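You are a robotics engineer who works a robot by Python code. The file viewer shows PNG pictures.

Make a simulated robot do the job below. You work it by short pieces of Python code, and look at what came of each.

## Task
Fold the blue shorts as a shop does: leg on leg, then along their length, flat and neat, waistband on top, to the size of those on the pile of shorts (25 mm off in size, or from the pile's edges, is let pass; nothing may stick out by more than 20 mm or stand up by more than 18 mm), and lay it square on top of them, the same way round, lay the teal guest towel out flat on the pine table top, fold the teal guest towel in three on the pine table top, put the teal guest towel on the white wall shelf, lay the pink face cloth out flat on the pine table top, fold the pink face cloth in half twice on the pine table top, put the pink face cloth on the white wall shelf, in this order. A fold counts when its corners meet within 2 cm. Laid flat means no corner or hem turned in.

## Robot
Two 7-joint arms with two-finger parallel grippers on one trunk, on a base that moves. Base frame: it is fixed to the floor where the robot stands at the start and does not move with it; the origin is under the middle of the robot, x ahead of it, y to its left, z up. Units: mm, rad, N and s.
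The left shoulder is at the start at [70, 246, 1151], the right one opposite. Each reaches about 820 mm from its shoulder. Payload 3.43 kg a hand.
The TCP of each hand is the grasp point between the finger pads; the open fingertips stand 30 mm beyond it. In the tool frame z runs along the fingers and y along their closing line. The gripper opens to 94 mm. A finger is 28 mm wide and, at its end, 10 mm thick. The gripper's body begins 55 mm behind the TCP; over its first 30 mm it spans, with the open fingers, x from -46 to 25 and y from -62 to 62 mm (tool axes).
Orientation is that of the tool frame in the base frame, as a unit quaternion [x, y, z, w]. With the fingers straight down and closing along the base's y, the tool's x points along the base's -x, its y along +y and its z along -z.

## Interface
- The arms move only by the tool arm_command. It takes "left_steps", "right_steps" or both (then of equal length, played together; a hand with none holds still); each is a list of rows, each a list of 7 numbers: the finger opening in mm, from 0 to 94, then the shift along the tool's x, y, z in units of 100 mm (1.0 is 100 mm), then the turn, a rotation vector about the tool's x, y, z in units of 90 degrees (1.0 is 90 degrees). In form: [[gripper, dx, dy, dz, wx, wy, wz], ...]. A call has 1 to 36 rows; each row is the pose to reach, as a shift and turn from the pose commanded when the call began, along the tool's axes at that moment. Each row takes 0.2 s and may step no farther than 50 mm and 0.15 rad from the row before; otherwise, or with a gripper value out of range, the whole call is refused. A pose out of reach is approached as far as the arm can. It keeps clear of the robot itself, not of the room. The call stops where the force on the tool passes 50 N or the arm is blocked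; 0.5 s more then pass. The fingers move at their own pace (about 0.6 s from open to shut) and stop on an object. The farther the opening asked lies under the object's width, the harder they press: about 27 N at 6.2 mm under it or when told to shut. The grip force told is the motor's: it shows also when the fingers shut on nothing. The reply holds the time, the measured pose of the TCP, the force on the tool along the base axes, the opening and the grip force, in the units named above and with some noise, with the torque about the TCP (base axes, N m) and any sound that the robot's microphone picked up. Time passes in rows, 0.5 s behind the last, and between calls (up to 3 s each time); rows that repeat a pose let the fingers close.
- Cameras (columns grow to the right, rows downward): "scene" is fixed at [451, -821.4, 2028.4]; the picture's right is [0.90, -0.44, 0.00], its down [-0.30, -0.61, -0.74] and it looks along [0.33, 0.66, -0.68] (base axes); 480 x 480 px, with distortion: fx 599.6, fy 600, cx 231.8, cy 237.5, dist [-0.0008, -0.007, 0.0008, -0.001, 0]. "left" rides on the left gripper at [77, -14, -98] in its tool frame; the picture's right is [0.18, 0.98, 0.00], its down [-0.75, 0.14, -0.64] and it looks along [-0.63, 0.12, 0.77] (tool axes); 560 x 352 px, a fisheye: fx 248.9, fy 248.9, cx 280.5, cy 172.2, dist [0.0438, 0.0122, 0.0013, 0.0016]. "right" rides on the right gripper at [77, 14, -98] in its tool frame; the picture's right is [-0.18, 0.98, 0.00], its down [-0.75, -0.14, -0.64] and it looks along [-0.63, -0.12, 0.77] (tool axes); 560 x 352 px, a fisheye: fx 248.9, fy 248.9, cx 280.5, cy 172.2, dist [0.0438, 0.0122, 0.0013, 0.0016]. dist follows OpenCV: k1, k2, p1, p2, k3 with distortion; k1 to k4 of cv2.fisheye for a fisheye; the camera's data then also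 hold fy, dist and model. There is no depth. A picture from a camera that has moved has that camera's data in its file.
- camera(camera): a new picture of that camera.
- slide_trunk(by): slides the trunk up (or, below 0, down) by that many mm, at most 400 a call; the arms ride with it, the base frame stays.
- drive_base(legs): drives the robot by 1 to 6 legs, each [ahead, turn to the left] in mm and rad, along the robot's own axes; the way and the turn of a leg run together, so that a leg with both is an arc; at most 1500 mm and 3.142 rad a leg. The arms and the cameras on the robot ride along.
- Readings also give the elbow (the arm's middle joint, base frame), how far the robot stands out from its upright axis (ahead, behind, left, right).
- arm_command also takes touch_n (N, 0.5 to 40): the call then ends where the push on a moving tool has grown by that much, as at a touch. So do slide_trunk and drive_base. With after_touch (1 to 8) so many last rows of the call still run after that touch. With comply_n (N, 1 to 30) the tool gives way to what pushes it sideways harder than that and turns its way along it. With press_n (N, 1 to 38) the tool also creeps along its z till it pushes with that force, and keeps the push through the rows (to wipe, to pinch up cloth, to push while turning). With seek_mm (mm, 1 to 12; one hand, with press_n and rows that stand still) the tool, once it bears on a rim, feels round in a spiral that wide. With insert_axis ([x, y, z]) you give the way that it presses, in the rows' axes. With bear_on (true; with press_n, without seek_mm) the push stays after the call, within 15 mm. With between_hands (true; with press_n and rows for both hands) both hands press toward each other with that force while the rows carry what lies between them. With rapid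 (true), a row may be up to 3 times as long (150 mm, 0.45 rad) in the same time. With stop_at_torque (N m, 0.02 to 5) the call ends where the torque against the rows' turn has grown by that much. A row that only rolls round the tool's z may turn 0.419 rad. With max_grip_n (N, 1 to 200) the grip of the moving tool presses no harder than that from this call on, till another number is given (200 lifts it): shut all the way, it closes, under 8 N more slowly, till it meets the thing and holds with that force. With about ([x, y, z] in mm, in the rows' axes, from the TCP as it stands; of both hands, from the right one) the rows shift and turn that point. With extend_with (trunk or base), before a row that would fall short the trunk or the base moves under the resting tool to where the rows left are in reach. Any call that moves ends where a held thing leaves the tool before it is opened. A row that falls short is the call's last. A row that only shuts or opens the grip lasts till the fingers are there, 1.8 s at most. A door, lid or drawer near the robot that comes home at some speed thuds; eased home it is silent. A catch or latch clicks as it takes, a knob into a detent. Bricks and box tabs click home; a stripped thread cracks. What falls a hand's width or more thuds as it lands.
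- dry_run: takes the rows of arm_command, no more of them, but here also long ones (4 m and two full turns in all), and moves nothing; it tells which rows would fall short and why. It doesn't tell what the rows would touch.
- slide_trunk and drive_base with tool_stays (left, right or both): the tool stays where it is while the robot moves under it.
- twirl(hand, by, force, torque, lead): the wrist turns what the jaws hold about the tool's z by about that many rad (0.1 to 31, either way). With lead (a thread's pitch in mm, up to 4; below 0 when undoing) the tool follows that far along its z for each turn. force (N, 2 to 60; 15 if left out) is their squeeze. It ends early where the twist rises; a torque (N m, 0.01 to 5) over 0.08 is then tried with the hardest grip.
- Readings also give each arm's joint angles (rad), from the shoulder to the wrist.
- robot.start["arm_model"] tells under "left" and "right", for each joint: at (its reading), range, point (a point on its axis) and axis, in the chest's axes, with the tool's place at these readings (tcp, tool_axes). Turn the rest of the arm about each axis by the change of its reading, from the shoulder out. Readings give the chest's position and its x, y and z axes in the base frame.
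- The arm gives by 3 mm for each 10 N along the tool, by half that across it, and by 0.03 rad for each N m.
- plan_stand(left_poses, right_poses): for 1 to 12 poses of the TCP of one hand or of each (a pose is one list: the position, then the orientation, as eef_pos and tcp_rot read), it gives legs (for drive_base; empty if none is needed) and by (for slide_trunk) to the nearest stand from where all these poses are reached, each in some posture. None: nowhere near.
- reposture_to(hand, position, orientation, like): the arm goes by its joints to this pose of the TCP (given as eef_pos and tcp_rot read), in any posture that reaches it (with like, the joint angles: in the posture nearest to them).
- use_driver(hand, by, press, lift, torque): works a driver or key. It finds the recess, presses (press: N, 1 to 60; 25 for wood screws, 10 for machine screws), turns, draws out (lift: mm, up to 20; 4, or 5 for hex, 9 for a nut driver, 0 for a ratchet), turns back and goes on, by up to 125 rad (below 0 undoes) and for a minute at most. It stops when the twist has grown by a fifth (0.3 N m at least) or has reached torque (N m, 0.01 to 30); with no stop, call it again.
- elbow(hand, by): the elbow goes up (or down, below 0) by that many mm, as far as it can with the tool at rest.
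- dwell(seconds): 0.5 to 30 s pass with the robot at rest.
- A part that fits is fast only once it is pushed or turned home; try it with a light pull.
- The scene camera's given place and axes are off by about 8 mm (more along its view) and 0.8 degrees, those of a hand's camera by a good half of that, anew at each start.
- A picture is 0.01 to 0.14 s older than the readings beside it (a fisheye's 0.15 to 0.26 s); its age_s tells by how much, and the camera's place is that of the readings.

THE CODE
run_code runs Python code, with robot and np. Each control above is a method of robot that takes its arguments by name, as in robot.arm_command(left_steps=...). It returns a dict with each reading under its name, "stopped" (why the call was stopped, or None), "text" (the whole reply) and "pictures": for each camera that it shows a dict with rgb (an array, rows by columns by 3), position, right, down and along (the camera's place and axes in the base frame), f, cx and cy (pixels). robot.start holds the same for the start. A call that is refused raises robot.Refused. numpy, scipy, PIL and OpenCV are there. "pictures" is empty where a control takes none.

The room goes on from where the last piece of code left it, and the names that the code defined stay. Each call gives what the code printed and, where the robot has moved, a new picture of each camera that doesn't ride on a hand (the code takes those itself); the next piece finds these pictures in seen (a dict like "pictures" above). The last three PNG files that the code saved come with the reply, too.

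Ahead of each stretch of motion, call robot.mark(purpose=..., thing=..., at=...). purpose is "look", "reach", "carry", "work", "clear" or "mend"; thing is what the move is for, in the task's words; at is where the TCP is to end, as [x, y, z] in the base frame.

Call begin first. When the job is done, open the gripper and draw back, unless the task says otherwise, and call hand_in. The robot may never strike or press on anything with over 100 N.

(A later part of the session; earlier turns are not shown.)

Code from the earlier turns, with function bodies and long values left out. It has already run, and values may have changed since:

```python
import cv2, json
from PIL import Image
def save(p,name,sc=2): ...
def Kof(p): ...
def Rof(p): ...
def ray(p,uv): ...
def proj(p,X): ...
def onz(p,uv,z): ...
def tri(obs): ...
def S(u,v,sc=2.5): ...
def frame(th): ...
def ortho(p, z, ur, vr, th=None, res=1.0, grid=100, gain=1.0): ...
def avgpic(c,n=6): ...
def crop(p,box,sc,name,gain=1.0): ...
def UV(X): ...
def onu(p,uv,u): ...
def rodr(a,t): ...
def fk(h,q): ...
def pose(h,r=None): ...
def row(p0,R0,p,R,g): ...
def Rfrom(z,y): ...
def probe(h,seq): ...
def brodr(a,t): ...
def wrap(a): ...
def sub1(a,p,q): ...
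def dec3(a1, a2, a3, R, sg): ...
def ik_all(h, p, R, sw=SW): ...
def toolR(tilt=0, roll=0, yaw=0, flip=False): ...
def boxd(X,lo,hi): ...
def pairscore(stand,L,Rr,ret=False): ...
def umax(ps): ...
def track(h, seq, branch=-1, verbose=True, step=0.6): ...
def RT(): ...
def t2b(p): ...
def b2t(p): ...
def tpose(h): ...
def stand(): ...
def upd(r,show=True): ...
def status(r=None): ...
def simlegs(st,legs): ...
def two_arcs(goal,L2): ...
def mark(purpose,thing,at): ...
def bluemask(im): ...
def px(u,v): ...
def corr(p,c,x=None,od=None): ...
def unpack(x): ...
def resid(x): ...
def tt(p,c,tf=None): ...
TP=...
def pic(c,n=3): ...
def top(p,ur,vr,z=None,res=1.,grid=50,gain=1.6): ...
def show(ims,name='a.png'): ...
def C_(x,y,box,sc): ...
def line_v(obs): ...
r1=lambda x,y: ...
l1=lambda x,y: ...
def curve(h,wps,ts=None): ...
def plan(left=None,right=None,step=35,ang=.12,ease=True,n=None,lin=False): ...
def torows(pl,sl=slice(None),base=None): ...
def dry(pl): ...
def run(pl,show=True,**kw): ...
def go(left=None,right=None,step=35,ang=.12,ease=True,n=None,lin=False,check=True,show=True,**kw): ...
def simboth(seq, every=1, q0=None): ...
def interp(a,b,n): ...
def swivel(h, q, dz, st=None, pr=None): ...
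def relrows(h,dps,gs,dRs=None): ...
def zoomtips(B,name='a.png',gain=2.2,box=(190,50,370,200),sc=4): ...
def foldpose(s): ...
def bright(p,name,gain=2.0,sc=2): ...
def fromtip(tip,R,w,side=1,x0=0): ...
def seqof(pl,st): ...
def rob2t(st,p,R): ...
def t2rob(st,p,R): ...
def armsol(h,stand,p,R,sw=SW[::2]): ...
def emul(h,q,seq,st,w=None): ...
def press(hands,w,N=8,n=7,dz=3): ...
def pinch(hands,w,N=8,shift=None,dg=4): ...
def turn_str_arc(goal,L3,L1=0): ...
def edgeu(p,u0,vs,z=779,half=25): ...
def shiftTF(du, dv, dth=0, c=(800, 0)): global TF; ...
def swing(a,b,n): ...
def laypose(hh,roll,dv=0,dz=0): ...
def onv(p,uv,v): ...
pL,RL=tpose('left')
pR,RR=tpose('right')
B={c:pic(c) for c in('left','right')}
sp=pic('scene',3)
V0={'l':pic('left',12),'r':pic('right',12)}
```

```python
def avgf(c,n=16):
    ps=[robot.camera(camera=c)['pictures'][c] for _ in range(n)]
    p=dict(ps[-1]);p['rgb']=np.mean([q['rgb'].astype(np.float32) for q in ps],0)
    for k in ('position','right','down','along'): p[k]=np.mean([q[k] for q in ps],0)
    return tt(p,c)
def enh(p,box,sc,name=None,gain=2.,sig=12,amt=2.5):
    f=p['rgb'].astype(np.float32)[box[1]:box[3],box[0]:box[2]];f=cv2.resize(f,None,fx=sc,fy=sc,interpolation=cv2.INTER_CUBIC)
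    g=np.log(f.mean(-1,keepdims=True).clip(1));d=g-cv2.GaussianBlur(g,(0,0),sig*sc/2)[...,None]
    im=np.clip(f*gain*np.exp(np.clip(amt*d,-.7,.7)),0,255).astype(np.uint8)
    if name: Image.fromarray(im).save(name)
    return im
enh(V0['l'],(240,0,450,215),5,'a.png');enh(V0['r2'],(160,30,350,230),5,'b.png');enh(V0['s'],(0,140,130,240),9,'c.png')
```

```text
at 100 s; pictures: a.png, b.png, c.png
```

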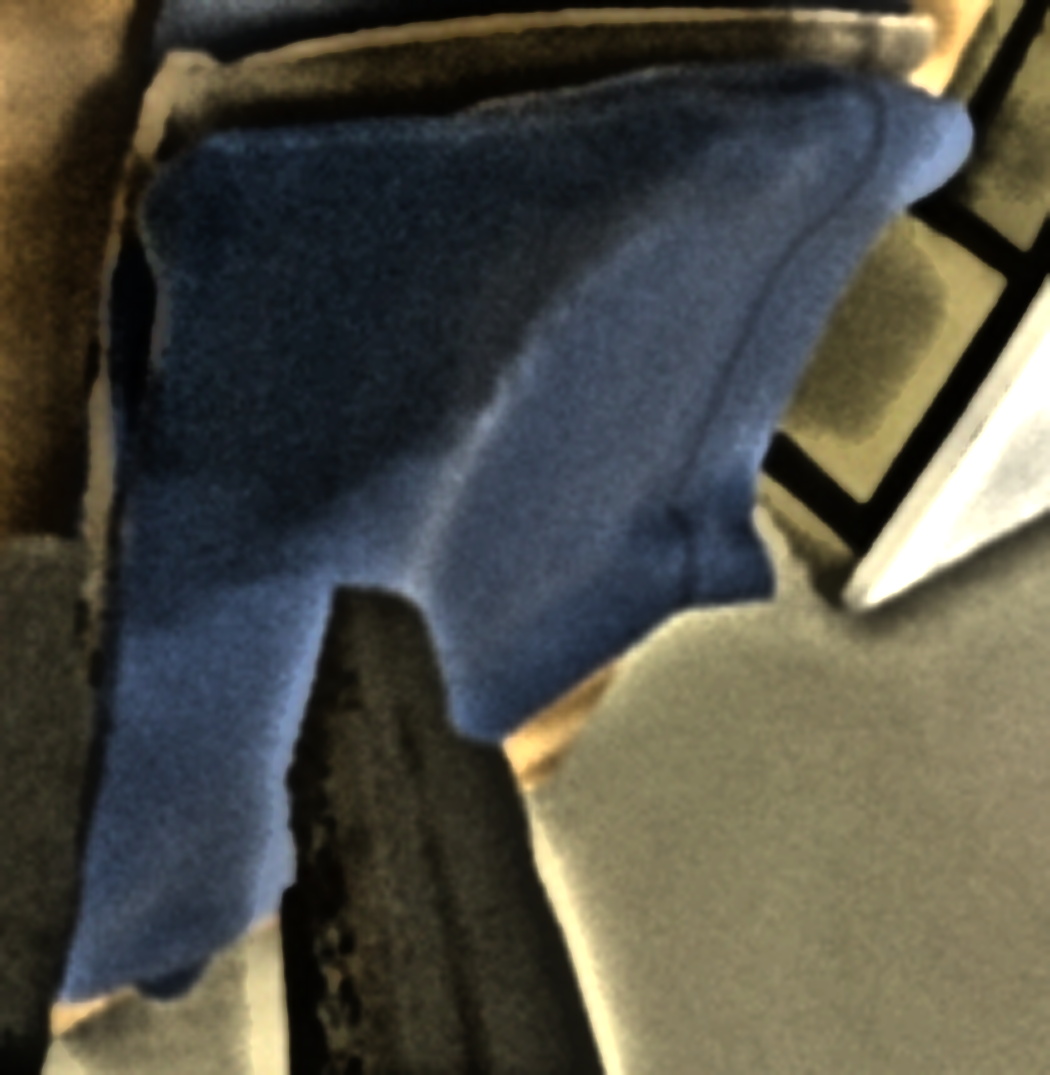

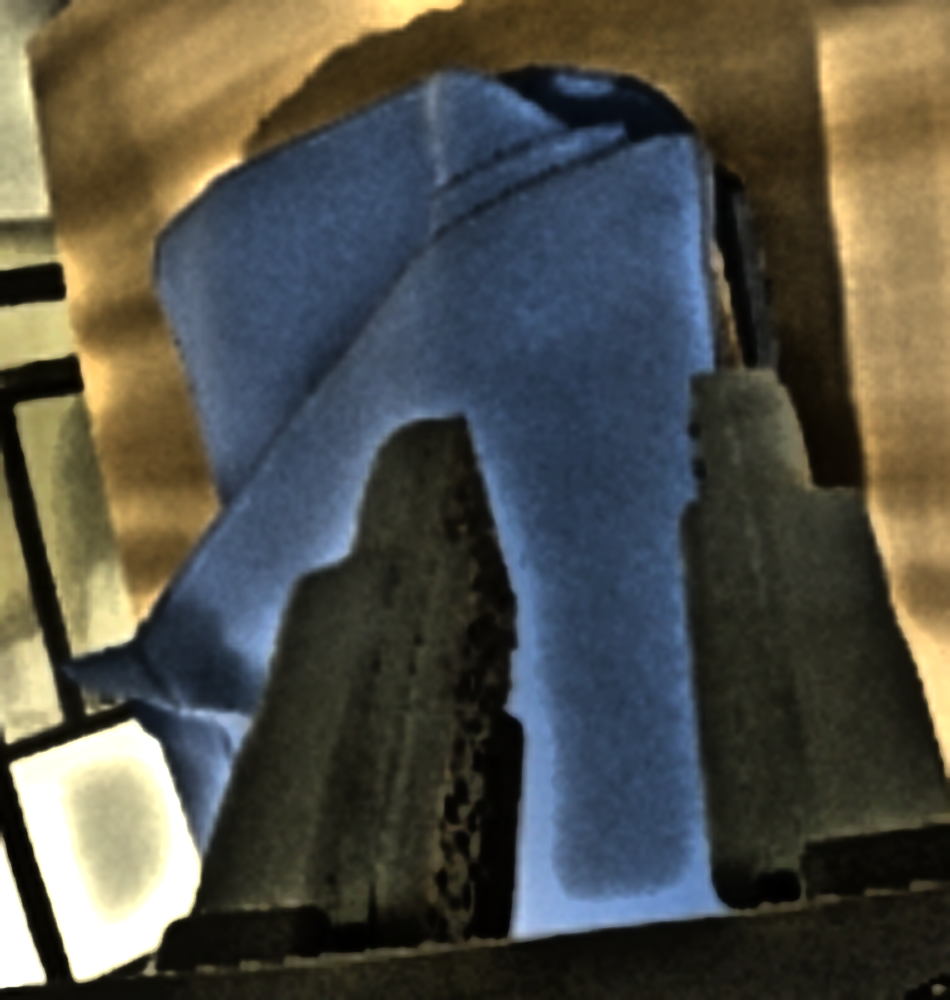

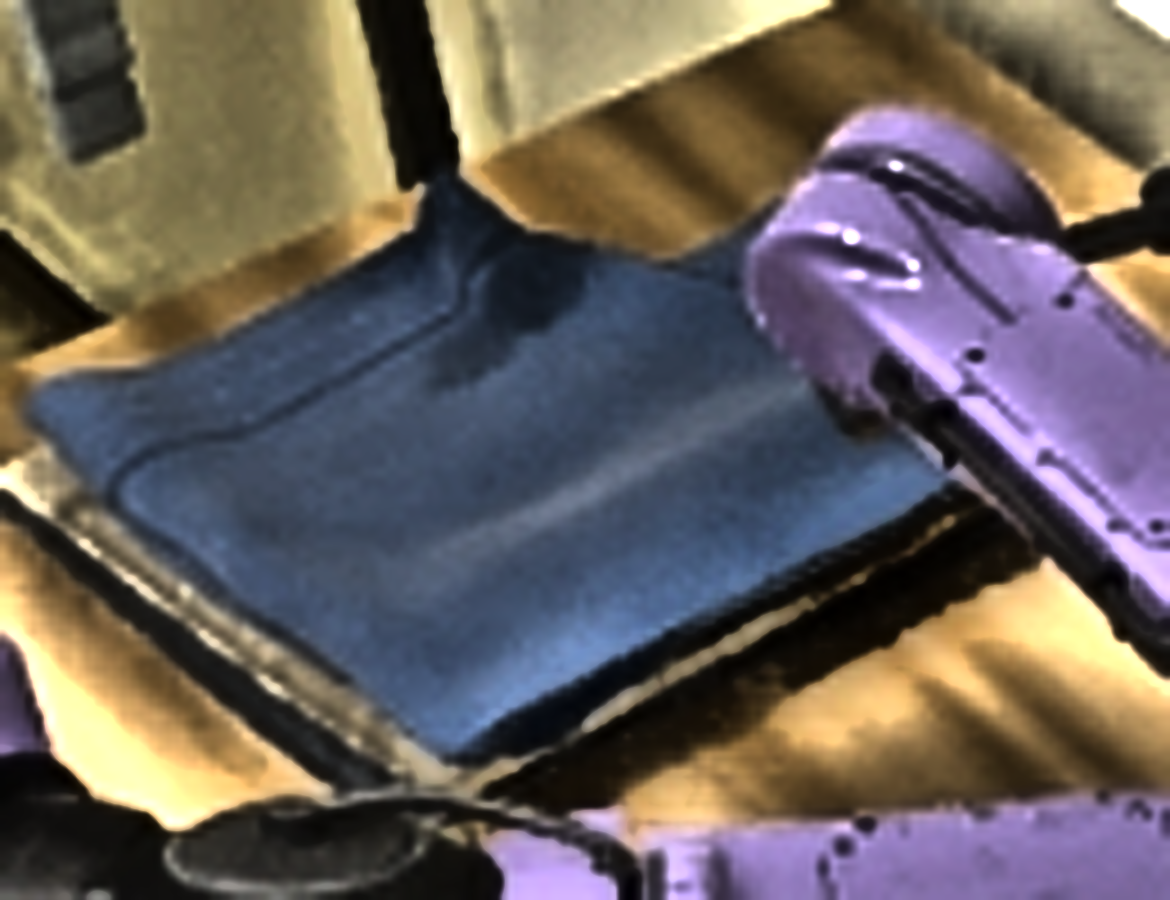

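```python
def curvetri(pa,uvs,pb,poly,zr=(795,875)):
    poly=np.array(poly,float);t=np.linspace(0,len(poly)-1,400);dense=np.stack([np.interp(t,np.arange(len(poly)),poly[:,i]) for i in(0,1)],1);out=[]
    for uv in uvs:
        zs=np.arange(*zr,.5);X=np.concatenate([onz(pa,[uv],z) for z in zs]);d=np.linalg.norm(proj(pb,X)[:,None]-dense[None],axis=-1).min(1);i=d.argmin();out.append(np.r_[X[i],d[i]])
    return np.array(out)
ca=lambda x,y:C_(x,y,(240,0),5);cb=lambda x,y:C_(x,y,(160,30),5);cc=lambda x,y:C_(x,y,(0,140),9)
seam2=[S(*p,2) for p in[(556,88),(554,130),(548,200),(543,280),(541,356)]]
print('waist seam',curvetri(V0['l'],[ca(*p) for p in[(880,105),(878,150),(800,235),(750,310),(715,400),(690,470),(680,520),(692,600)]],V0['l2'],seam2))
print('waist seam by scene',curvetri(V0['s'],[cc(*p) for p in[(115,495),(150,452),(240,428),(350,370),(460,305),(475,265),(520,232)]],V0['l2'],seam2))
side1=[S(*p,2) for p in[(441,392),(470,408),(500,420),(540,410),(600,397),(660,384),(700,376)]]
print('side seam',curvetri(V0['r2'],[cb(*p) for p in[(690,140),(600,155),(520,190),(440,232),(350,345),(250,470)]],V0['l1'],side1))
print('fold near corner',tri([(V0['l'],ca(180,160)),(V0['l1'],S(462,100,2)),(V0['l2'],S(232,88,2)),(V0['s'],cc(455,755))]))
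print('fold far corner',tri([(V0['r2'],cb(692,138)),(V0['l1'],S(441,395,2))]))
print('leg peak',tri([(V0['r2'],cb(445,72)),(V0['l1'],S(490,430,2))]))
print('hem corner',tri([(V0['r2'],cb(157,243)),(V0['l1'],S(655,436,2)),(V0['l2'],S(500,427,2))]))
print('waist near corner',tri([(V0['l'],ca(968,125)),(V0['l1'],S(866,182,2)),(V0['l2'],S(668,128,2)),(V0['s'],cc(28,398))]))
print('waist far corner',tri([(V0['l'],ca(773,597)),(V0['r2'],cb(65,668)),(V0['l2'],S(594,367,2))]))
print('pile NL',tri([(V0['l'],ca(930,17)),(V0['l1'],S(862,143,2)),(V0['l2'],S(671,86,2))]),'NR',tri([(V0['l'],ca(170,52)),(V0['l1'],S(480,87,2)),(V0['l2'],S(258,71,2))]))
print('lower NR',tri([(V0['l1'],S(505,65,2)),(V0['l2'],S(285,48,2))]))
```

```text
waist seam [[718.9 653.7 828.    0.1]
 [729.5 655.  832.5   0.1]
 [762.7 658.7 822.    0.3]
 [791.4 661.3 817.5   0.3]
 [823.6 664.2 819.5   0.3]
 [850.9 667.9 821.5   0.2]
 [869.1 669.9 826.    0.2]
 [892.4 673.9 842.5   0.2]]
waist seam by scene [[726.2 654.5 816.5   0.1]
 [743.5 656.5 825.5   0.1]
 [778.8 660.  815.5   0.1]
 [826.2 664.7 814.5   0.2]
 [876.4 671.3 815.    0.2]
 [886.4 672.8 827.5   0.2]
 [908.  675.4 830.5   0.1]]
side seam [[996.4 453.8 816.    0.1]
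 [997.2 469.5 823.5   0.1]
 [993.8 483.9 831.5   0.1]
 [989.3 499.  840.    0.1]
 [974.1 551.2 827.5   0.1]
 [949.6 630.7 812.5   0. ]]
fold near corner (array([732.4, 445.9, 820.5]), [np.float64(2.5094123684036287), np.float64(1.7343971848631812), np.float64(2.1636203951777744), np.float64(5.729310487319258)])
fold far corner (array([992.8, 445.7, 821.5]), [np.float64(3.5052649511112954), np.float64(3.505264951111183)])
leg peak (array([1019.1,  493.7,  832.6]), [np.float64(3.3203005257874847), np.float64(3.3203005257876423)])
hem corner (array([1021.3,  654.7,  812.7]), [np.float64(3.173741961245397), np.float64(2.91365289223243), np.float64(2.0163788710741564)])
waist near corner (array([724. , 721.3, 824.5]), [np.float64(1.7073821061353929), np.float64(2.562622508027711), np.float64(2.0896751603408448), np.float64(5.431903929759422)])
waist far corner (array([896.8, 714.7, 851. ]), [np.float64(2.4339057161539936), np.float64(1.9698977712437424), np.float64(1.813407407138111)])
pile NL (array([700.8, 723.3, 799.2]), [np.float64(0.9898761778219592), np.float64(0.6825534645158212), np.float64(0.3773057124349976)]) NR (array([722.5, 455.4, 803. ]), [np.float64(2.425375990789518), np.float64(2.587969910191267), np.float64(0.5797380852814207)])
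lower NR (array([711. , 466.1, 782.6]), [np.float64(0.7206950829430699), np.float64(0.7206950829430943)])
at 100 s; pictures: none, as the robot has not moved
```

```python
def lowtip(R,w=0):
    c=np.array([[x,y,30] for x in(-14,14) for y in(-w/2-10,w/2+10,-w/2,w/2)]);X=R.apply(c);k=X[:,2]<X[:,2].min()+.5;return X[k].mean(0)
def attip(t,R,w=0): return (np.array(t,float)-lowtip(R,w),R,w)
RLa=toolR(8);RRa=toolR(22,roll=26,flip=True)
Lw=[attip((765,640,905),RLa,40),attip((775,622,830),RLa,20)]
Rw=[attip((925,560,880),RRa,10),attip((925,612,830),RRa,0)]
pl=plan(Lw,Rw,step=25);simboth(seqof(pl,stand()),3)
mark('reach','blue shorts',Lw[-1][0])
if dry(pl):
    run(pl,False)
    f=np.minimum(1,np.arange(1,7)/2)
    upd(robot.arm_command(left_steps=relrows('left',[(0,0,-5*x) for x in f],[20]*6),right_steps=relrows('right',[(0,0,-5*x) for x in f],[0]*6),press_n=4))
```

```text
0 gap 258 | l shelf 270 mg 0.47 err 0 E [ 416.  693. 1109.] | r shelf 52 mg 0.48 err 0 E [ 790.  -31. 1046.]
3 gap 178 | l shelf 258 mg 0.57 err 0 E [ 423.  688. 1089.] | r shelf 44 mg 0.71 err 0 E [ 812.   48. 1038.]
6 gap 90 | l shelf 246 mg 0.62 err 0 E [ 425.  685. 1055.] | r shelf 44 mg 0.77 err 0 E [ 812.  136. 1042.]
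9 gap 40 | l shelf 234 mg 0.60 err 0 E [ 428.  675. 1021.] | r shelf 72 mg 0.80 err 0 E [ 796.  190. 1030.]
11 gap 31 | l shelf 234 mg 0.59 err 0 E [ 428.  672. 1012.] | r shelf 83 mg 0.77 err 0 E [ 791.  200. 1025.]
dry 12 every row is in reach
extra {'left_mean force': [0.01, -0.12, 1.79], 'right_mean force': [1.09, -1.66, 0.49], "left joints allow a turn about the tool's z of": [3.491, -1.745], "right joints allow a turn about the tool's z of": [4.363, -1.92]}
L [785.2 622.2 849.4] z [0.14, 0.0, -0.99] y [-0.0, 1.0, 0.0] F [0.1 1.1 3.2] w 19.7 g 0.0 elb [ 429.  672. 1009.] q [ 1.3  0.2  1.9  1.2 -1.4 -1.9  0.8]
R [929.2 608.9 852.6] z [0.38, 0.4, -0.83] y [-0.0, -0.9, -0.44] F [ 0.3 -2.3  1.8] w 0.0 g 20.6 elb [ 794.  203. 1020.] q [ 1.3  0.4  1.7  1.2 -1.8 -1.3 -1.1]
stand [ 320.6  240.1   38.2 1081.7] t 104.8
at 105 s; pictures: scene
```

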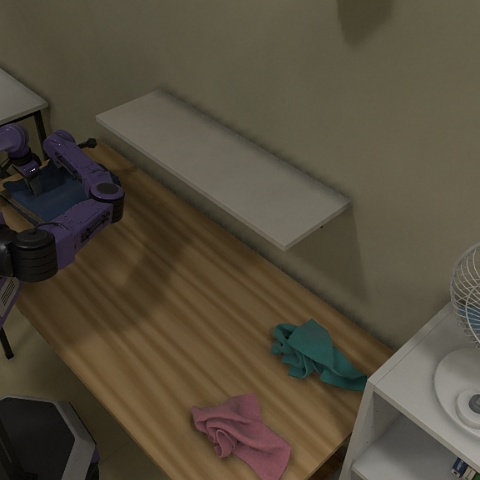

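```python
Vb={'l':pic('left',4),'r':pic('right',4),'s':pic('scene',4)}
mark('work','blue shorts',(785,634,849))
f=np.r_[0,0,np.arange(1,7)/6,1]
upd(robot.arm_command(left_steps=relrows('left',[(0,11*x,0) for x in f],[20]*9),right_steps=relrows('right',[(0,12*x,0) for x in f],[0]*9),press_n=5))
Va={'l':pic('left',4),'r':pic('right',4),'s':pic('scene',4)}
show([top(Vb['l'],(660,1080),(400,800),z=820,res=.8,gain=2.2),top(Va['l'],(660,1080),(400,800),z=820,res=.8,gain=2.2)],'a.png')
show([top(Vb['r'],(660,1080),(400,800),z=820,res=.8,gain=2.2),top(Va['r'],(660,1080),(400,800),z=820,res=.8,gain=2.2)],'b.png')
show([top(Vb['s'],(660,1080),(400,800),z=820,res=.8,gain=2.2),top(Va['s'],(660,1080),(400,800),z=820,res=.8,gain=2.2)],'c.png')
```

```text
extra {"left joints allow a turn about the tool's z of": [3.491, -1.745], "right joints allow a turn about the tool's z of": [4.363, -1.745]}
L [785.8 631.9 848.8] z [0.14, -0.0, -0.99] y [0.0, 1.0, -0.0] F [-0.8 -2.4  4.6] w 19.7 g 1.0 elb [ 427.  675. 1010.] q [ 1.3  0.2  1.9  1.1 -1.4 -1.9  0.8]
R [929.8 621.4 851.5] z [0.38, 0.41, -0.83] y [-0.0, -0.9, -0.44] F [ 1.  -2.2  0.7] w 0.0 g 20.8 elb [ 788.  217. 1022.] q [ 1.3  0.3  1.7  1.1 -1.8 -1.3 -1.1]
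stand [ 320.6  240.1   38.2 1081.6] t 107.8
at 108 s; pictures: scene, a.png, b.png, c.png
```

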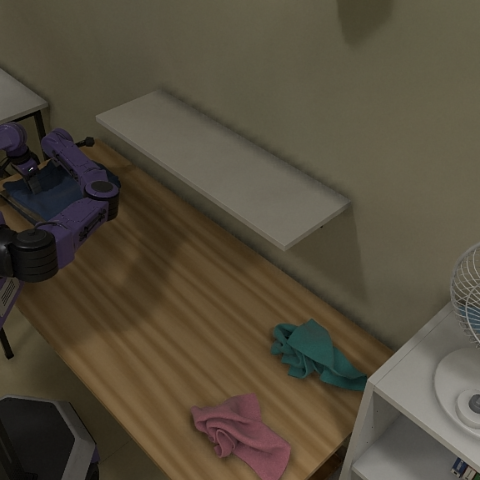

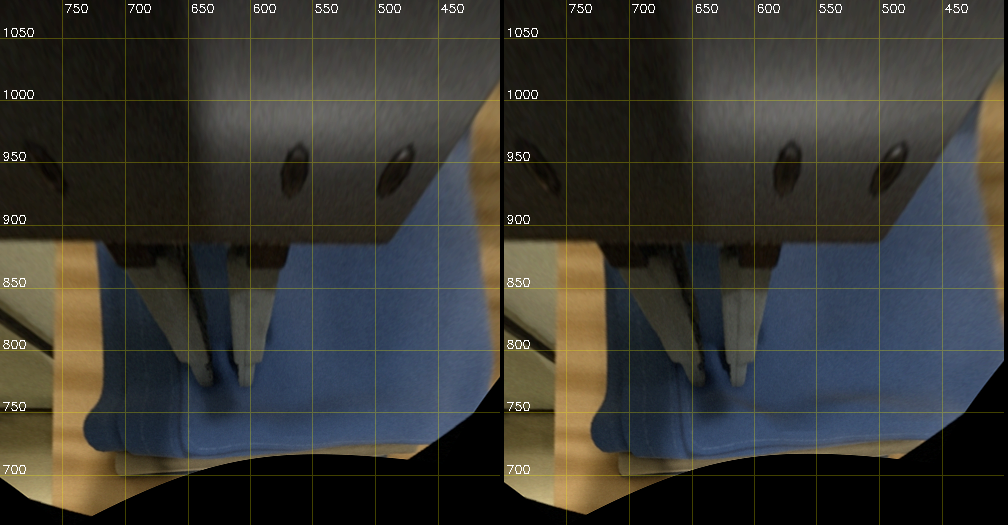

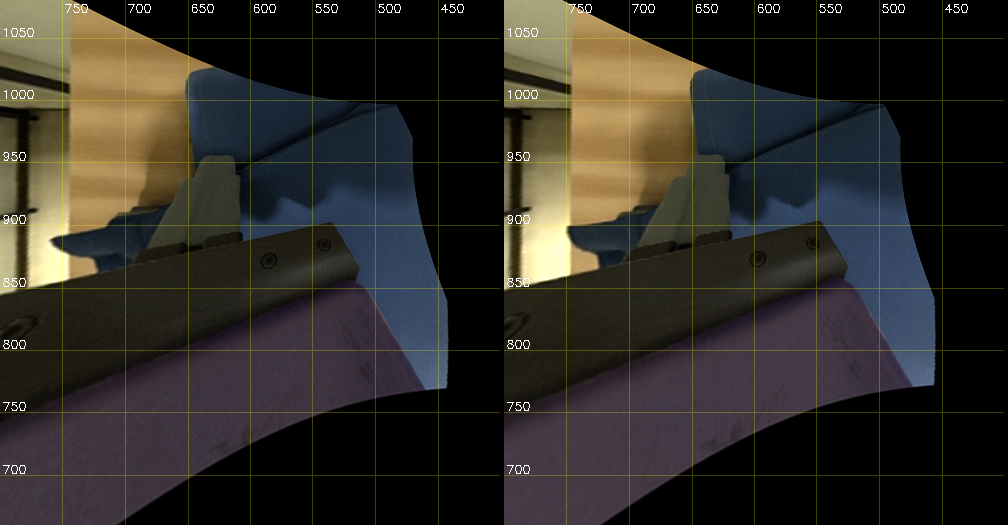

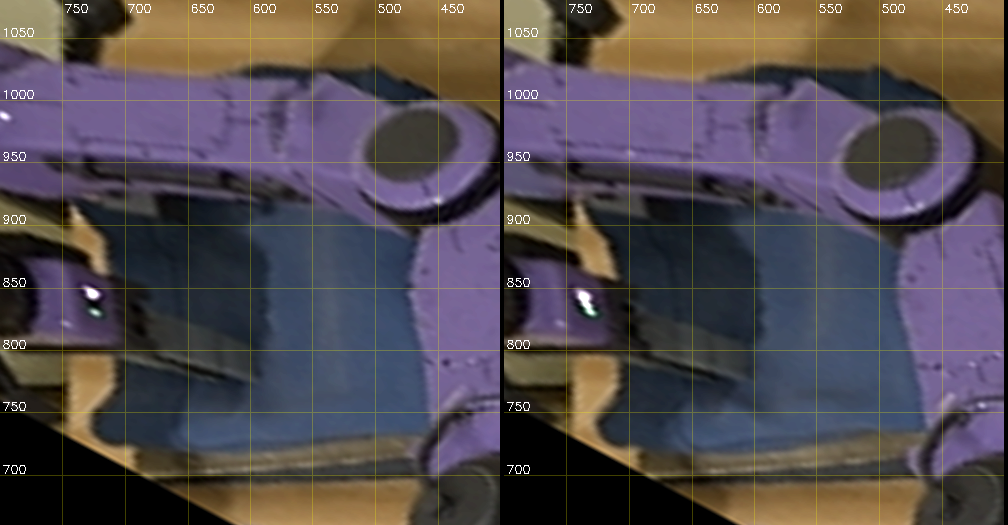

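```python
RLb=toolR(6,roll=14);RRb=toolR(20,roll=14,flip=True)
pL,RL=tpose('left');pR,RR=tpose('right')
fl=lambda t:fromtip(t,RLb,56,-1,14);fr=lambda t:fromtip(t,RRb,56,1,-14)
Lw=[(pL+[0,-8,32],RL,26),fl((772,436,852)),fl((772,427,835)),fl((772,427,808))]
Rw=[(pR+[0,-8,32],RR,10),fr((950,440,850)),fr((950,432,835)),fr((950,432,808))]
pl=plan(Lw,Rw,step=20);simboth(seqof(pl,stand()),3)
mark('mend','blue shorts',fl((772,455,808))[0])
if dry(pl):
    run(pl)
    B={c:pic(c) for c in('left','right')};bright(B['left'],'l.png');bright(B['right'],'r.png')
```

```text
0 gap 30 | l shelf 243 mg 0.60 err 0 E [ 427.  673. 1012.] | r shelf 91 mg 0.70 err 0 E [ 783.  217. 1024.]
3 gap 28 | l shelf 219 mg 0.58 err 0 E [ 432.  672. 1027.] | r shelf 68 mg 0.76 err 0 E [ 792.  202. 1036.]
6 gap 22 | l shelf 161 mg 0.49 err 0 E [ 451.  652. 1035.] | r shelf 46 mg 0.80 err 0 E [ 808.  154. 1039.]
9 gap 25 | l shelf 124 mg 0.33 err 0 E [ 478.  614. 1047.] | r shelf 25 mg 0.80 err 0 E [ 816.  101. 1044.]
12 gap 26 | l shelf 131 mg 0.25 err 1 E [ 487.  592. 1036.] | r shelf 41 mg 0.82 err 0 E [ 815.   80. 1036.]
14 gap 26 | l shelf 137 mg 0.25 err 0 E [ 486.  591. 1029.] | r shelf 55 mg 0.83 err 0 E [ 814.   81. 1030.]
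dry 15 every row is in reach
extra {"left joints allow a turn about the tool's z of": [4.363, -1.745], "right joints allow a turn about the tool's z of": [4.189, -1.745]}
L [783.1 447.6 845.4] z [0.1, 0.25, -0.96] y [0.01, 0.97, 0.26] F [ 2.  -0.5  8.2] w 55.0 g 1.4 elb [ 489.  591. 1031.] q [ 1.4 -0.2  1.6  1.2 -1.4 -2.   1.3]
R [953.  452.1 848.3] z [0.34, 0.23, -0.91] y [0.0, -0.97, -0.24] F [-0.7 -1.2  2.1] w 55.2 g 0.2 elb [ 818.   82. 1031.] q [ 1.3  0.8  1.7  1.6 -1.6 -1.5 -1.2]
stand [ 320.6  240.1   38.2 1081.8] t 111.1
at 111 s; pictures: scene, l.png, r.png
```

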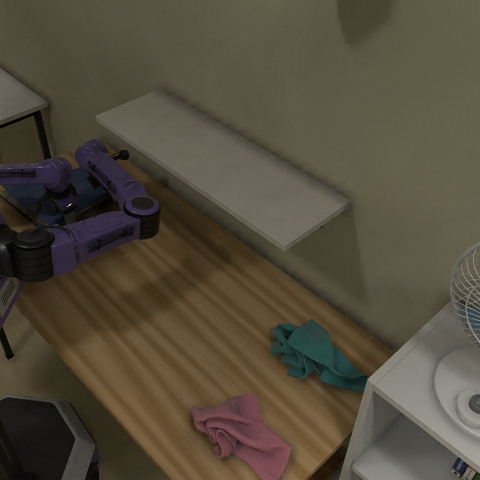

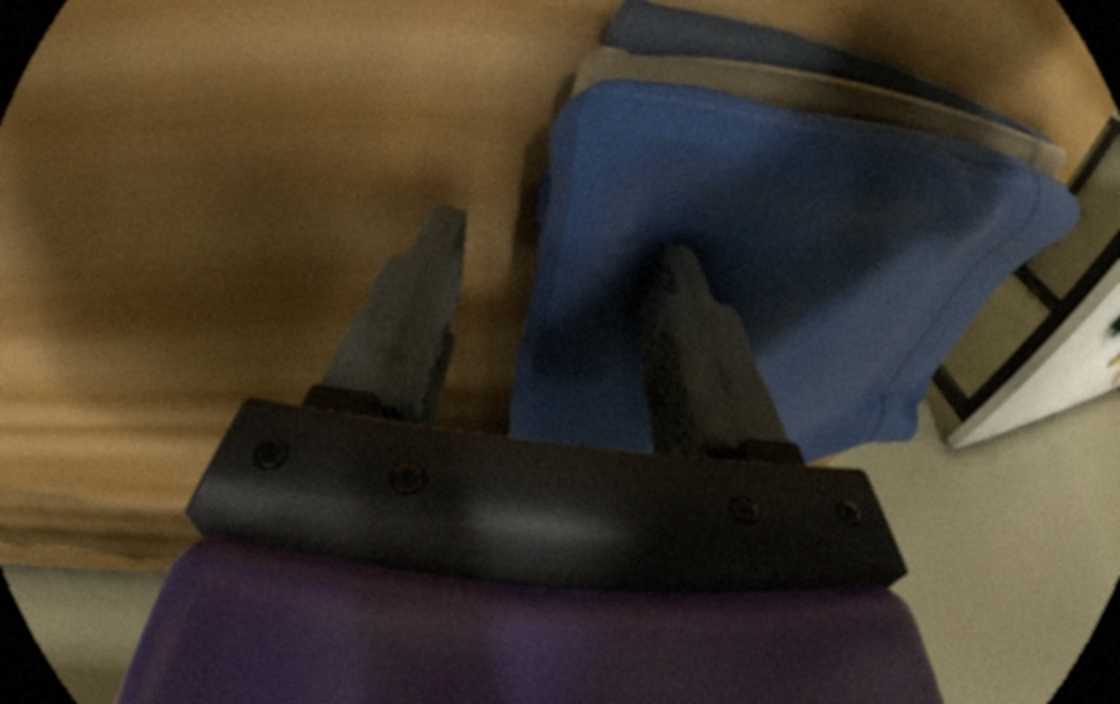

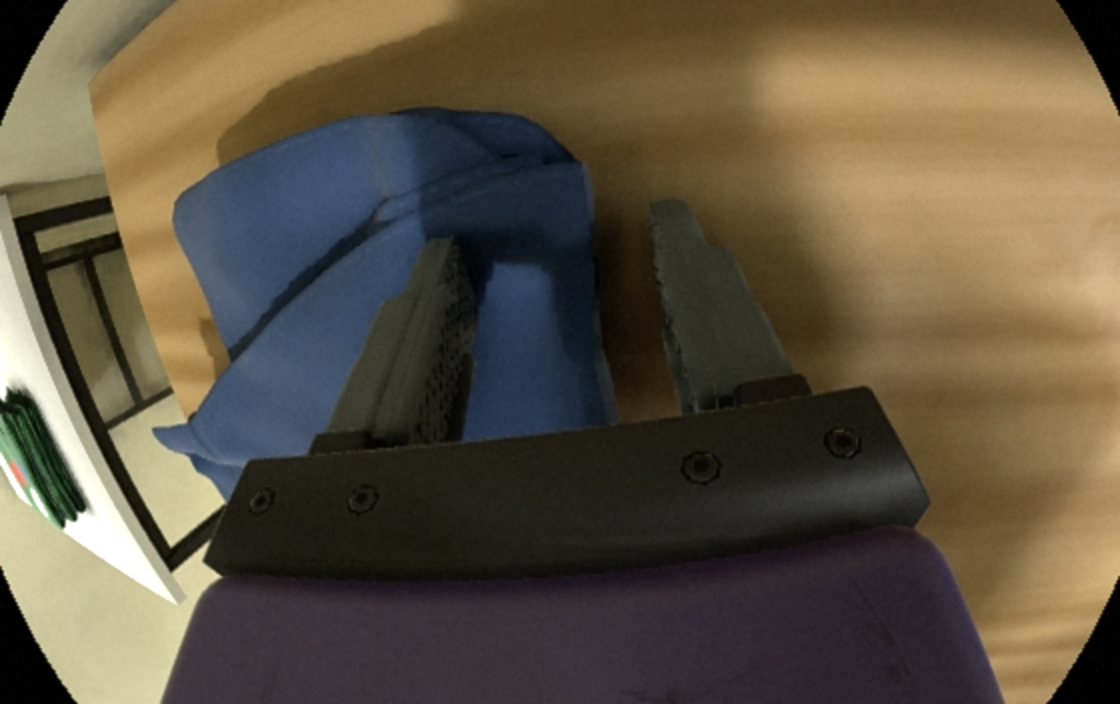

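```python
print(B['left']['position'],B['right']['position'])
show([top(B['left'],(690,900),(410,540),z=816,res=.35,gain=2.6,grid=10),top(B['right'],(840,1050),(410,540),z=816,res=.35,gain=2.6,grid=10),top(B['left'],(690,900),(410,540),z=801,res=.35,gain=2.6,grid=10)])
```

```text
[694.3 410.3 929.2] [991.3 409.8 958.1]
at 111 s; pictures: a.png
```

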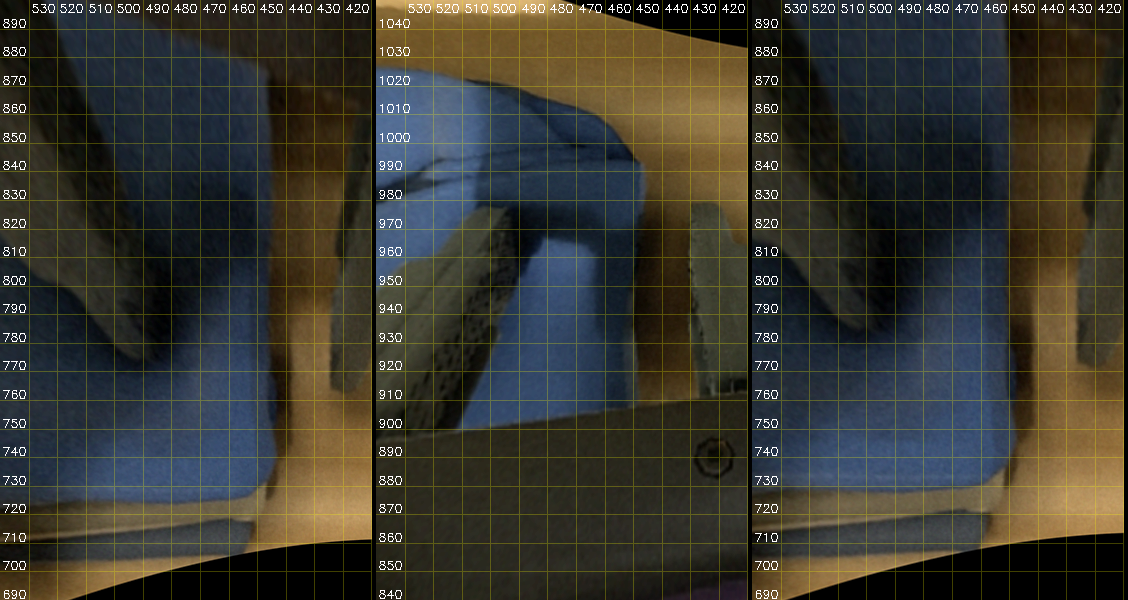

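```python
mark('work','blue shorts',tpose('left')[0])
upd(robot.arm_command(left_steps=relrows('left',[(0,0,-1)]*5,[56]*5),right_steps=relrows('right',[(0,0,-2)]*5,[56]*5),press_n=12))
pL,RL=tpose('left');pR,RR=tpose('right')
r=go([(pL+[0,0,30],RL,56)],[(pR+[0,0,30],RR,56)],n=4,check=False)
B={c:pic(c,8) for c in('left','right')};bright(B['left'],'l.png');bright(B['right'],'r.png')
show([top(B['left'],(690,900),(410,540),z=818,res=.35,gain=2.6,grid=10),top(B['right'],(840,1050),(410,540),z=818,res=.35,gain=2.6,grid=10)])
```

```text
extra {'left_mean force': [2.44, -0.05, 10.9], 'right_mean force': [-0.72, -2.03, 6.36], "left joints allow a turn about the tool's z of": [4.363, -1.745], "right joints allow a turn about the tool's z of": [4.189, -1.745]}
L [782.8 447.4 844.4] z [0.1, 0.26, -0.96] y [0.01, 0.96, 0.26] F [ 2.6 -1.6 11.7] w 55.2 g 1.2 elb [ 489.  590. 1030.] q [ 1.4 -0.2  1.6  1.2 -1.4 -2.   1.3]
R [953.5 452.4 844.3] z [0.34, 0.24, -0.91] y [0.01, -0.97, -0.25] F [-1.6 -2.5  8.2] w 55.2 g 0.3 elb [ 817.   82. 1029.] q [ 1.3  0.8  1.7  1.6 -1.6 -1.5 -1.2]
stand [ 320.6  240.1   38.2 1081.7] t 112.5
extra {"left joints allow a turn about the tool's z of": [4.363, -1.92], "right joints allow a turn about the tool's z of": [4.014, -1.745]}
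L [783.2 448.8 868.3] z [0.1, 0.25, -0.96] y [0.0, 0.97, 0.25] F [-0.3 -1.  -1.2] w 54.6 g 0.0 elb [ 489.  595. 1047.] q [ 1.4 -0.1  1.6  1.2 -1.3 -2.1  1.4]
R [955.9 453.6 868.4] z [0.34, 0.22, -0.91] y [0.0, -0.97, -0.24] F [ 0.5 -1.2 -1.4] w 55.0 g 0.1 elb [ 820.   83. 1042.] q [ 1.4  0.8  1.7  1.6 -1.6 -1.6 -1.2]
stand [ 320.6  240.1   38.2 1081.5] t 113.8
at 114 s; pictures: scene, l.png, r.png, a.png
```

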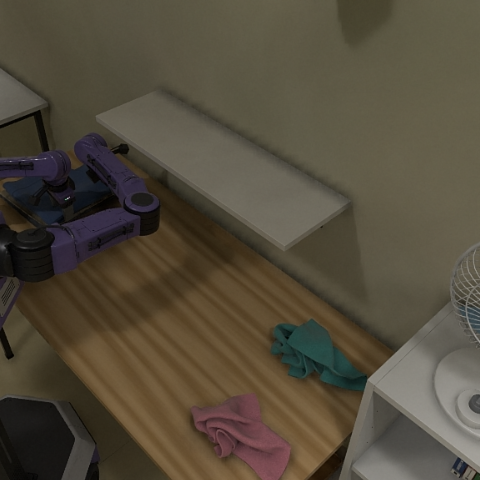

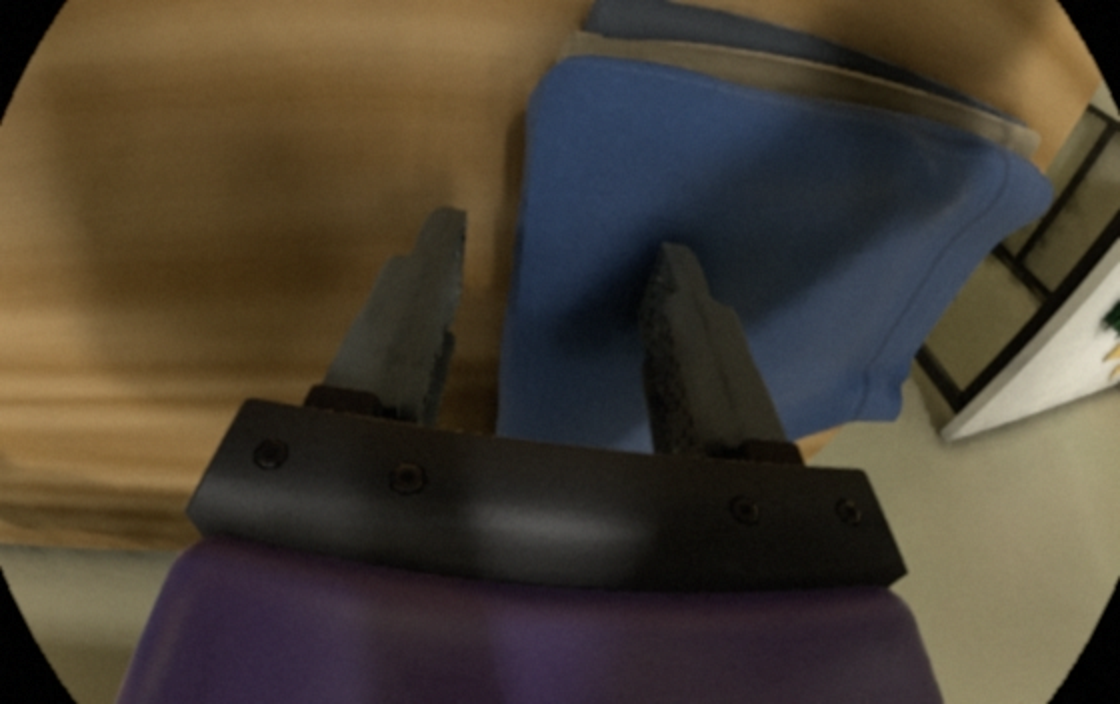

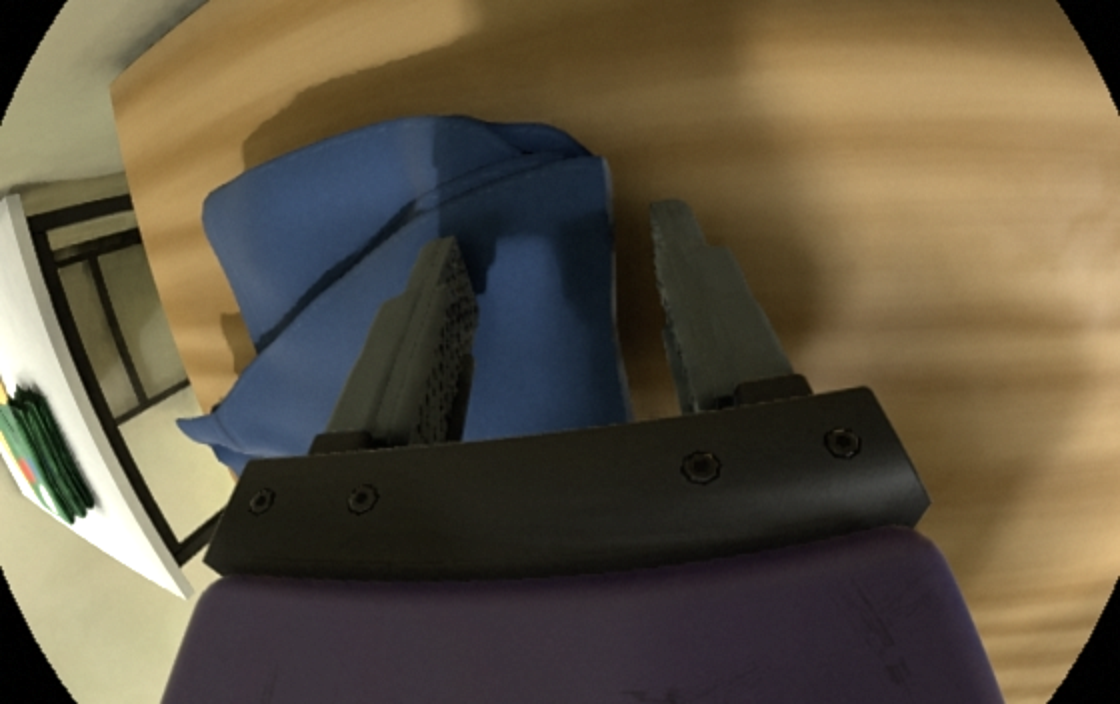

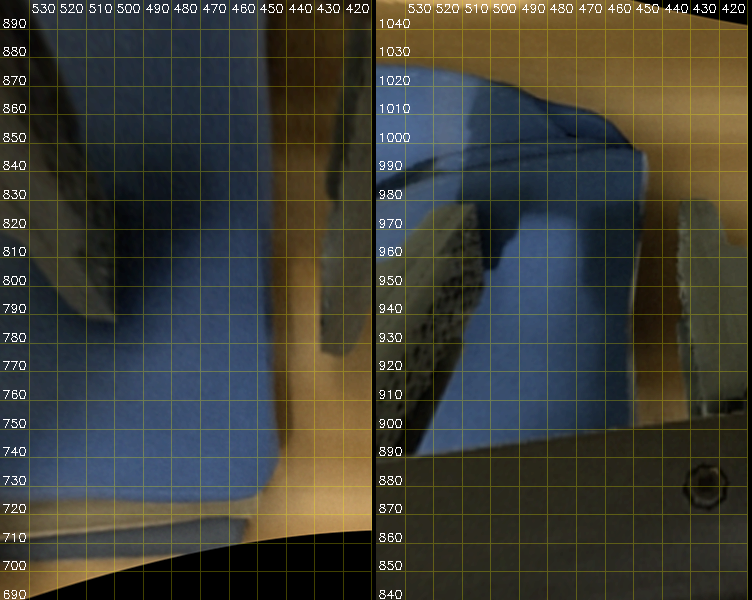

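```python
RLc=toolR(33)
Lw=[attip((790,580,868),toolR(18,roll=5),36),attip((838,694,858),RLc,22)]
mark('mend','blue shorts',attip((888,694,817),RLc,22)[0])
go(Lw,step=22,show=False);V1={'l1':pic('left',10)}
go([attip((862,694,834),RLc,22),attip((886,694,821),RLc,22)],step=10,show=False)
upd(robot.arm_command(left_steps=relrows('left',[(0,0,-2),(0,0,-3)]+[(x,0,-3) for x in(0,0,2,4,6,6)],[22]*8),press_n=9))
V1['l2']=pic('left',6)
pL,RL=tpose('left');go([(pL+[-12,0,32],RL,22),(pL+[-60,0,48],toolR(25),22)],step=15)
V1['l3']=pic('left',10);V1['r']=pic('right',10);V1['s']=pic('scene',6)
show([enh(V1[k],(160,20,400,200),2.2,amt=.8) for k in('l1','l2','l3')]);enh(V1['r'],(60,30,350,260),4,'b.png',amt=.8);enh(V1['s'],(0,140,130,240),9,'c.png',amt=1)
```

```text
dry 15 every row is in reach
dry 8 every row is in reach
extra {"left joints allow a turn about the tool's z of": [3.142, -2.793]}
L [889.4 693.7 849.1] z [0.55, -0.0, -0.84] y [0.0, 1.0, -0.0] F [-4.8 -1.7  6.2] w 20.7 g 0.1 elb [ 455.  641. 1010.] q [ 1.3  0.   2.   0.7 -1.7 -1.2  0.2]
R [955.  453.  869.8] z [0.34, 0.22, -0.91] y [0.0, -0.97, -0.24] F [ 0.8 -1.5 -1.2] w 55.0 g 0.1 elb [ 820.   83. 1043.] q [ 1.4  0.8  1.7  1.6 -1.6 -1.6 -1.2]
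stand [ 320.6  240.1   38.2 1082.6] t 121.6
dry 7 every row is in reach
extra {"left joints allow a turn about the tool's z of": [3.491, -2.443]}
L [831.7 693.5 893.3] z [0.43, 0.01, -0.91] y [-0.0, 1.0, 0.0] F [-0.1 -0.7 -0.6] w 20.7 g 0.0 elb [ 419.  686. 1019.] q [ 1.3  0.2  2.   1.1 -1.5 -1.6  0.5]
R [956.3 453.6 868.8] z [0.34, 0.22, -0.91] y [0.0, -0.97, -0.24] F [ 0.5 -0.8 -0.8] w 55.0 g 0.1 elb [ 820.   83. 1042.] q [ 1.4  0.8  1.7  1.6 -1.6 -1.6 -1.2]
stand [ 320.6  240.1   38.2 1081.8] t 123.5
at 123 s; pictures: scene, a.png, b.png, c.png
```

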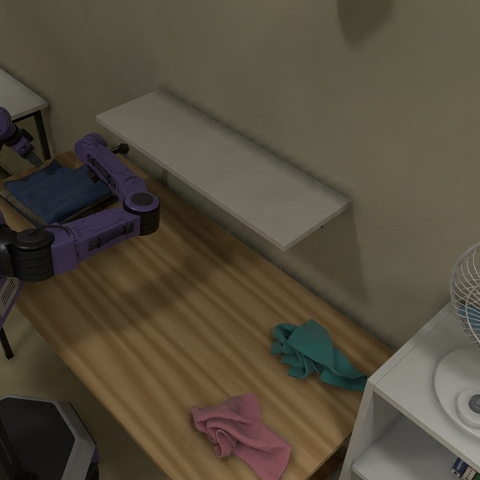

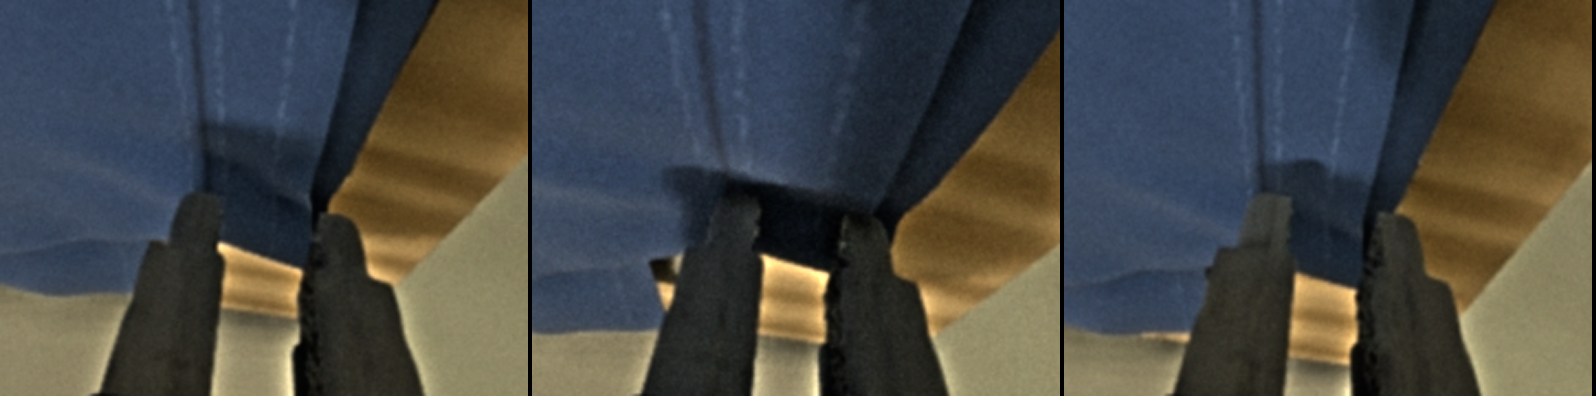

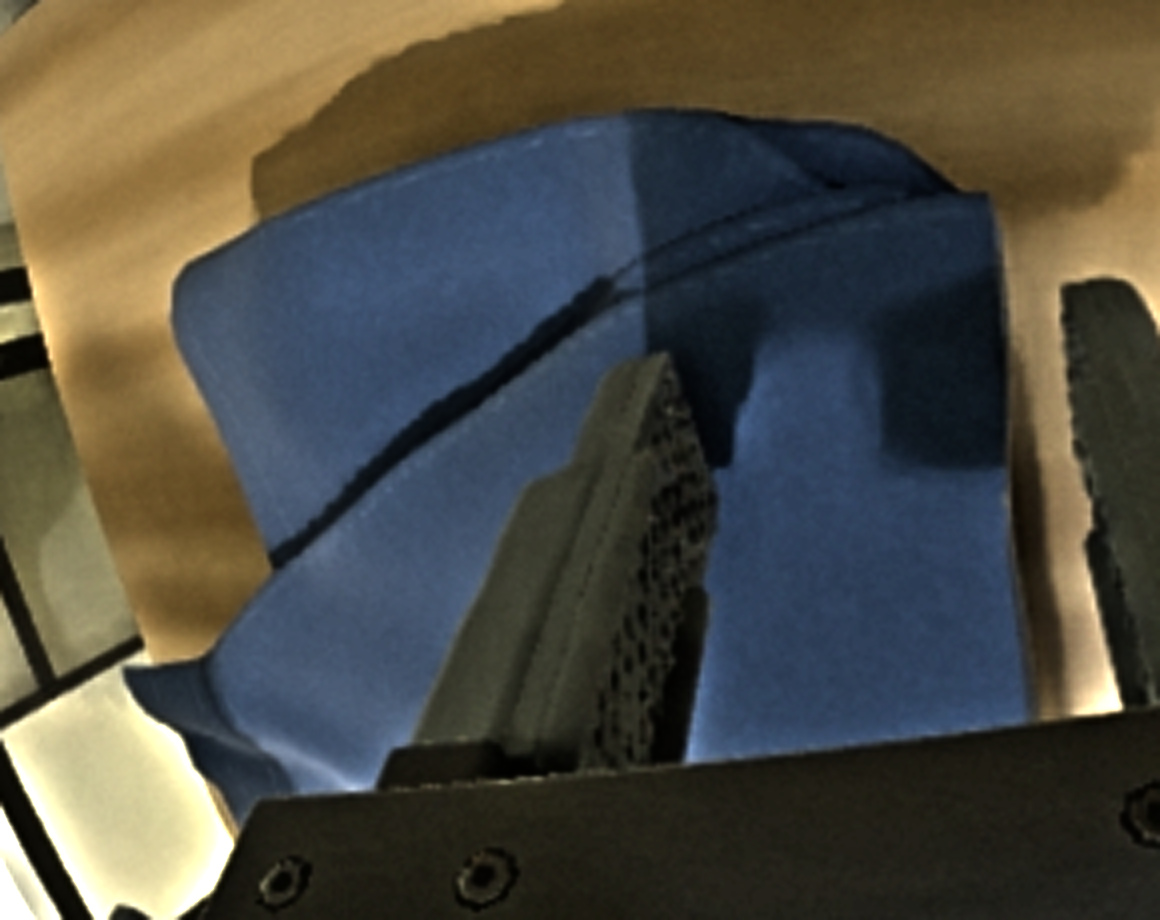

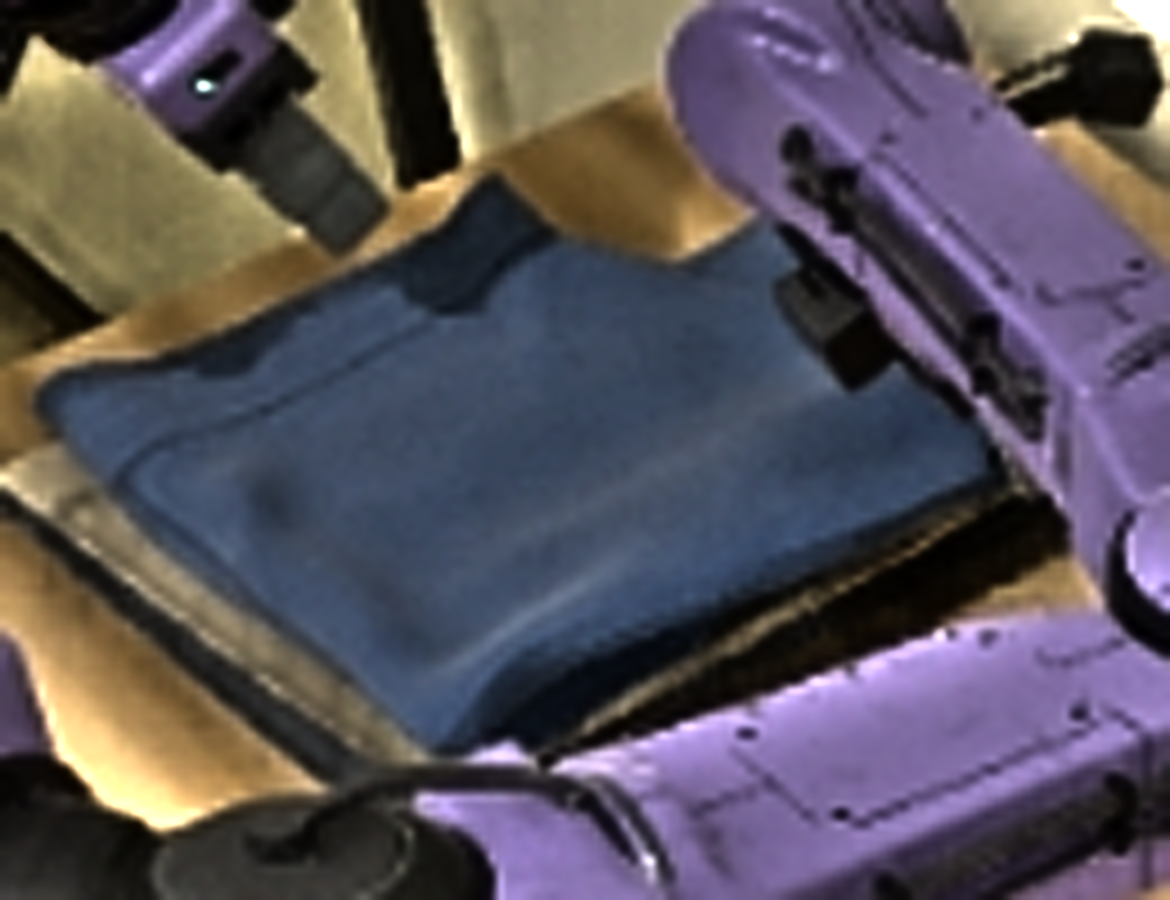

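```python
cr=lambda x,y:C_(x,y,(60,30),4)
print('corner',tri([(V1['r'],cr(125,665)),(V1['s'],cc(495,175))]))
print('before',tri([(V0['r2'],cb(65,668)),(V0['s'],cc(447,168))]))
print('seam end',tri([(V1['r'],cr(205,660)),(V1['s'],cc(555,232))]))
print('fold far corner',tri([(V1['r'],cr(990,195)),(V1['s'],cc(992,462))]))
for v in (448,455): print('bulge top',onv(V1['s'],[cc(545,660),cc(640,635),cc(800,555),cc(960,480)],v),'\npile edge',onv(V1['s'],[cc(600,715),cc(800,598)],v+10))
print(curvetri(V1['r'],[cr(*p) for p in[(940,198),(850,213),(740,252),(620,305),(450,430),(280,570)]],V1['s'],[cc(*p) for p in[(555,232),(620,255),(690,268),(780,295),(880,360),(992,462)]]))
show([top(V1['l3'],(760,1060),(560,780),z=820,res=.5,gain=2.4,grid=20),top(V1['r'],(760,1060),(420,780),z=820,res=.5,gain=2.4,grid=20)])
```

```text
corner (array([921.8, 715.6, 831.5]), [np.float64(2.0545843466334297), np.float64(2.054584346633523)])
before (array([898.9, 703.5, 852.3]), [np.float64(2.214491709506363), np.float64(2.214491709506516)])
seam end (array([921.5, 675.2, 826.4]), [np.float64(2.0604565182178165), np.float64(2.0604565182178924)])
fold far corner (array([982.6, 454.2, 808.4]), [np.float64(16.90835806015408), np.float64(16.90835806015393)])
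bulge top [[778.5 448.  836.5]
 [814.  448.  827.1]
 [878.9 448.  826.2]
 [945.9 448.  823.2]] 
pile edge [[797.6 458.  794.2]
 [880.8 458.  799.6]]
bulge top [[781.5 455.  830.4]
 [817.3 455.  820.9]
 [882.5 455.  820. ]
 [949.8 455.  817. ]] 
pile edge [[800.7 465.  787.9]
 [884.3 465.  793.3]]
[[997.6 455.6 798.5   9.1]
 [997.8 474.3 795.    6.2]
 [994.3 498.5 795.    3.9]
 [988.6 528.6 795.    1.8]
 [970.5 569.3 812.    0. ]
 [943.4 639.1 818.    0. ]]
at 123 s; pictures: a.png
```

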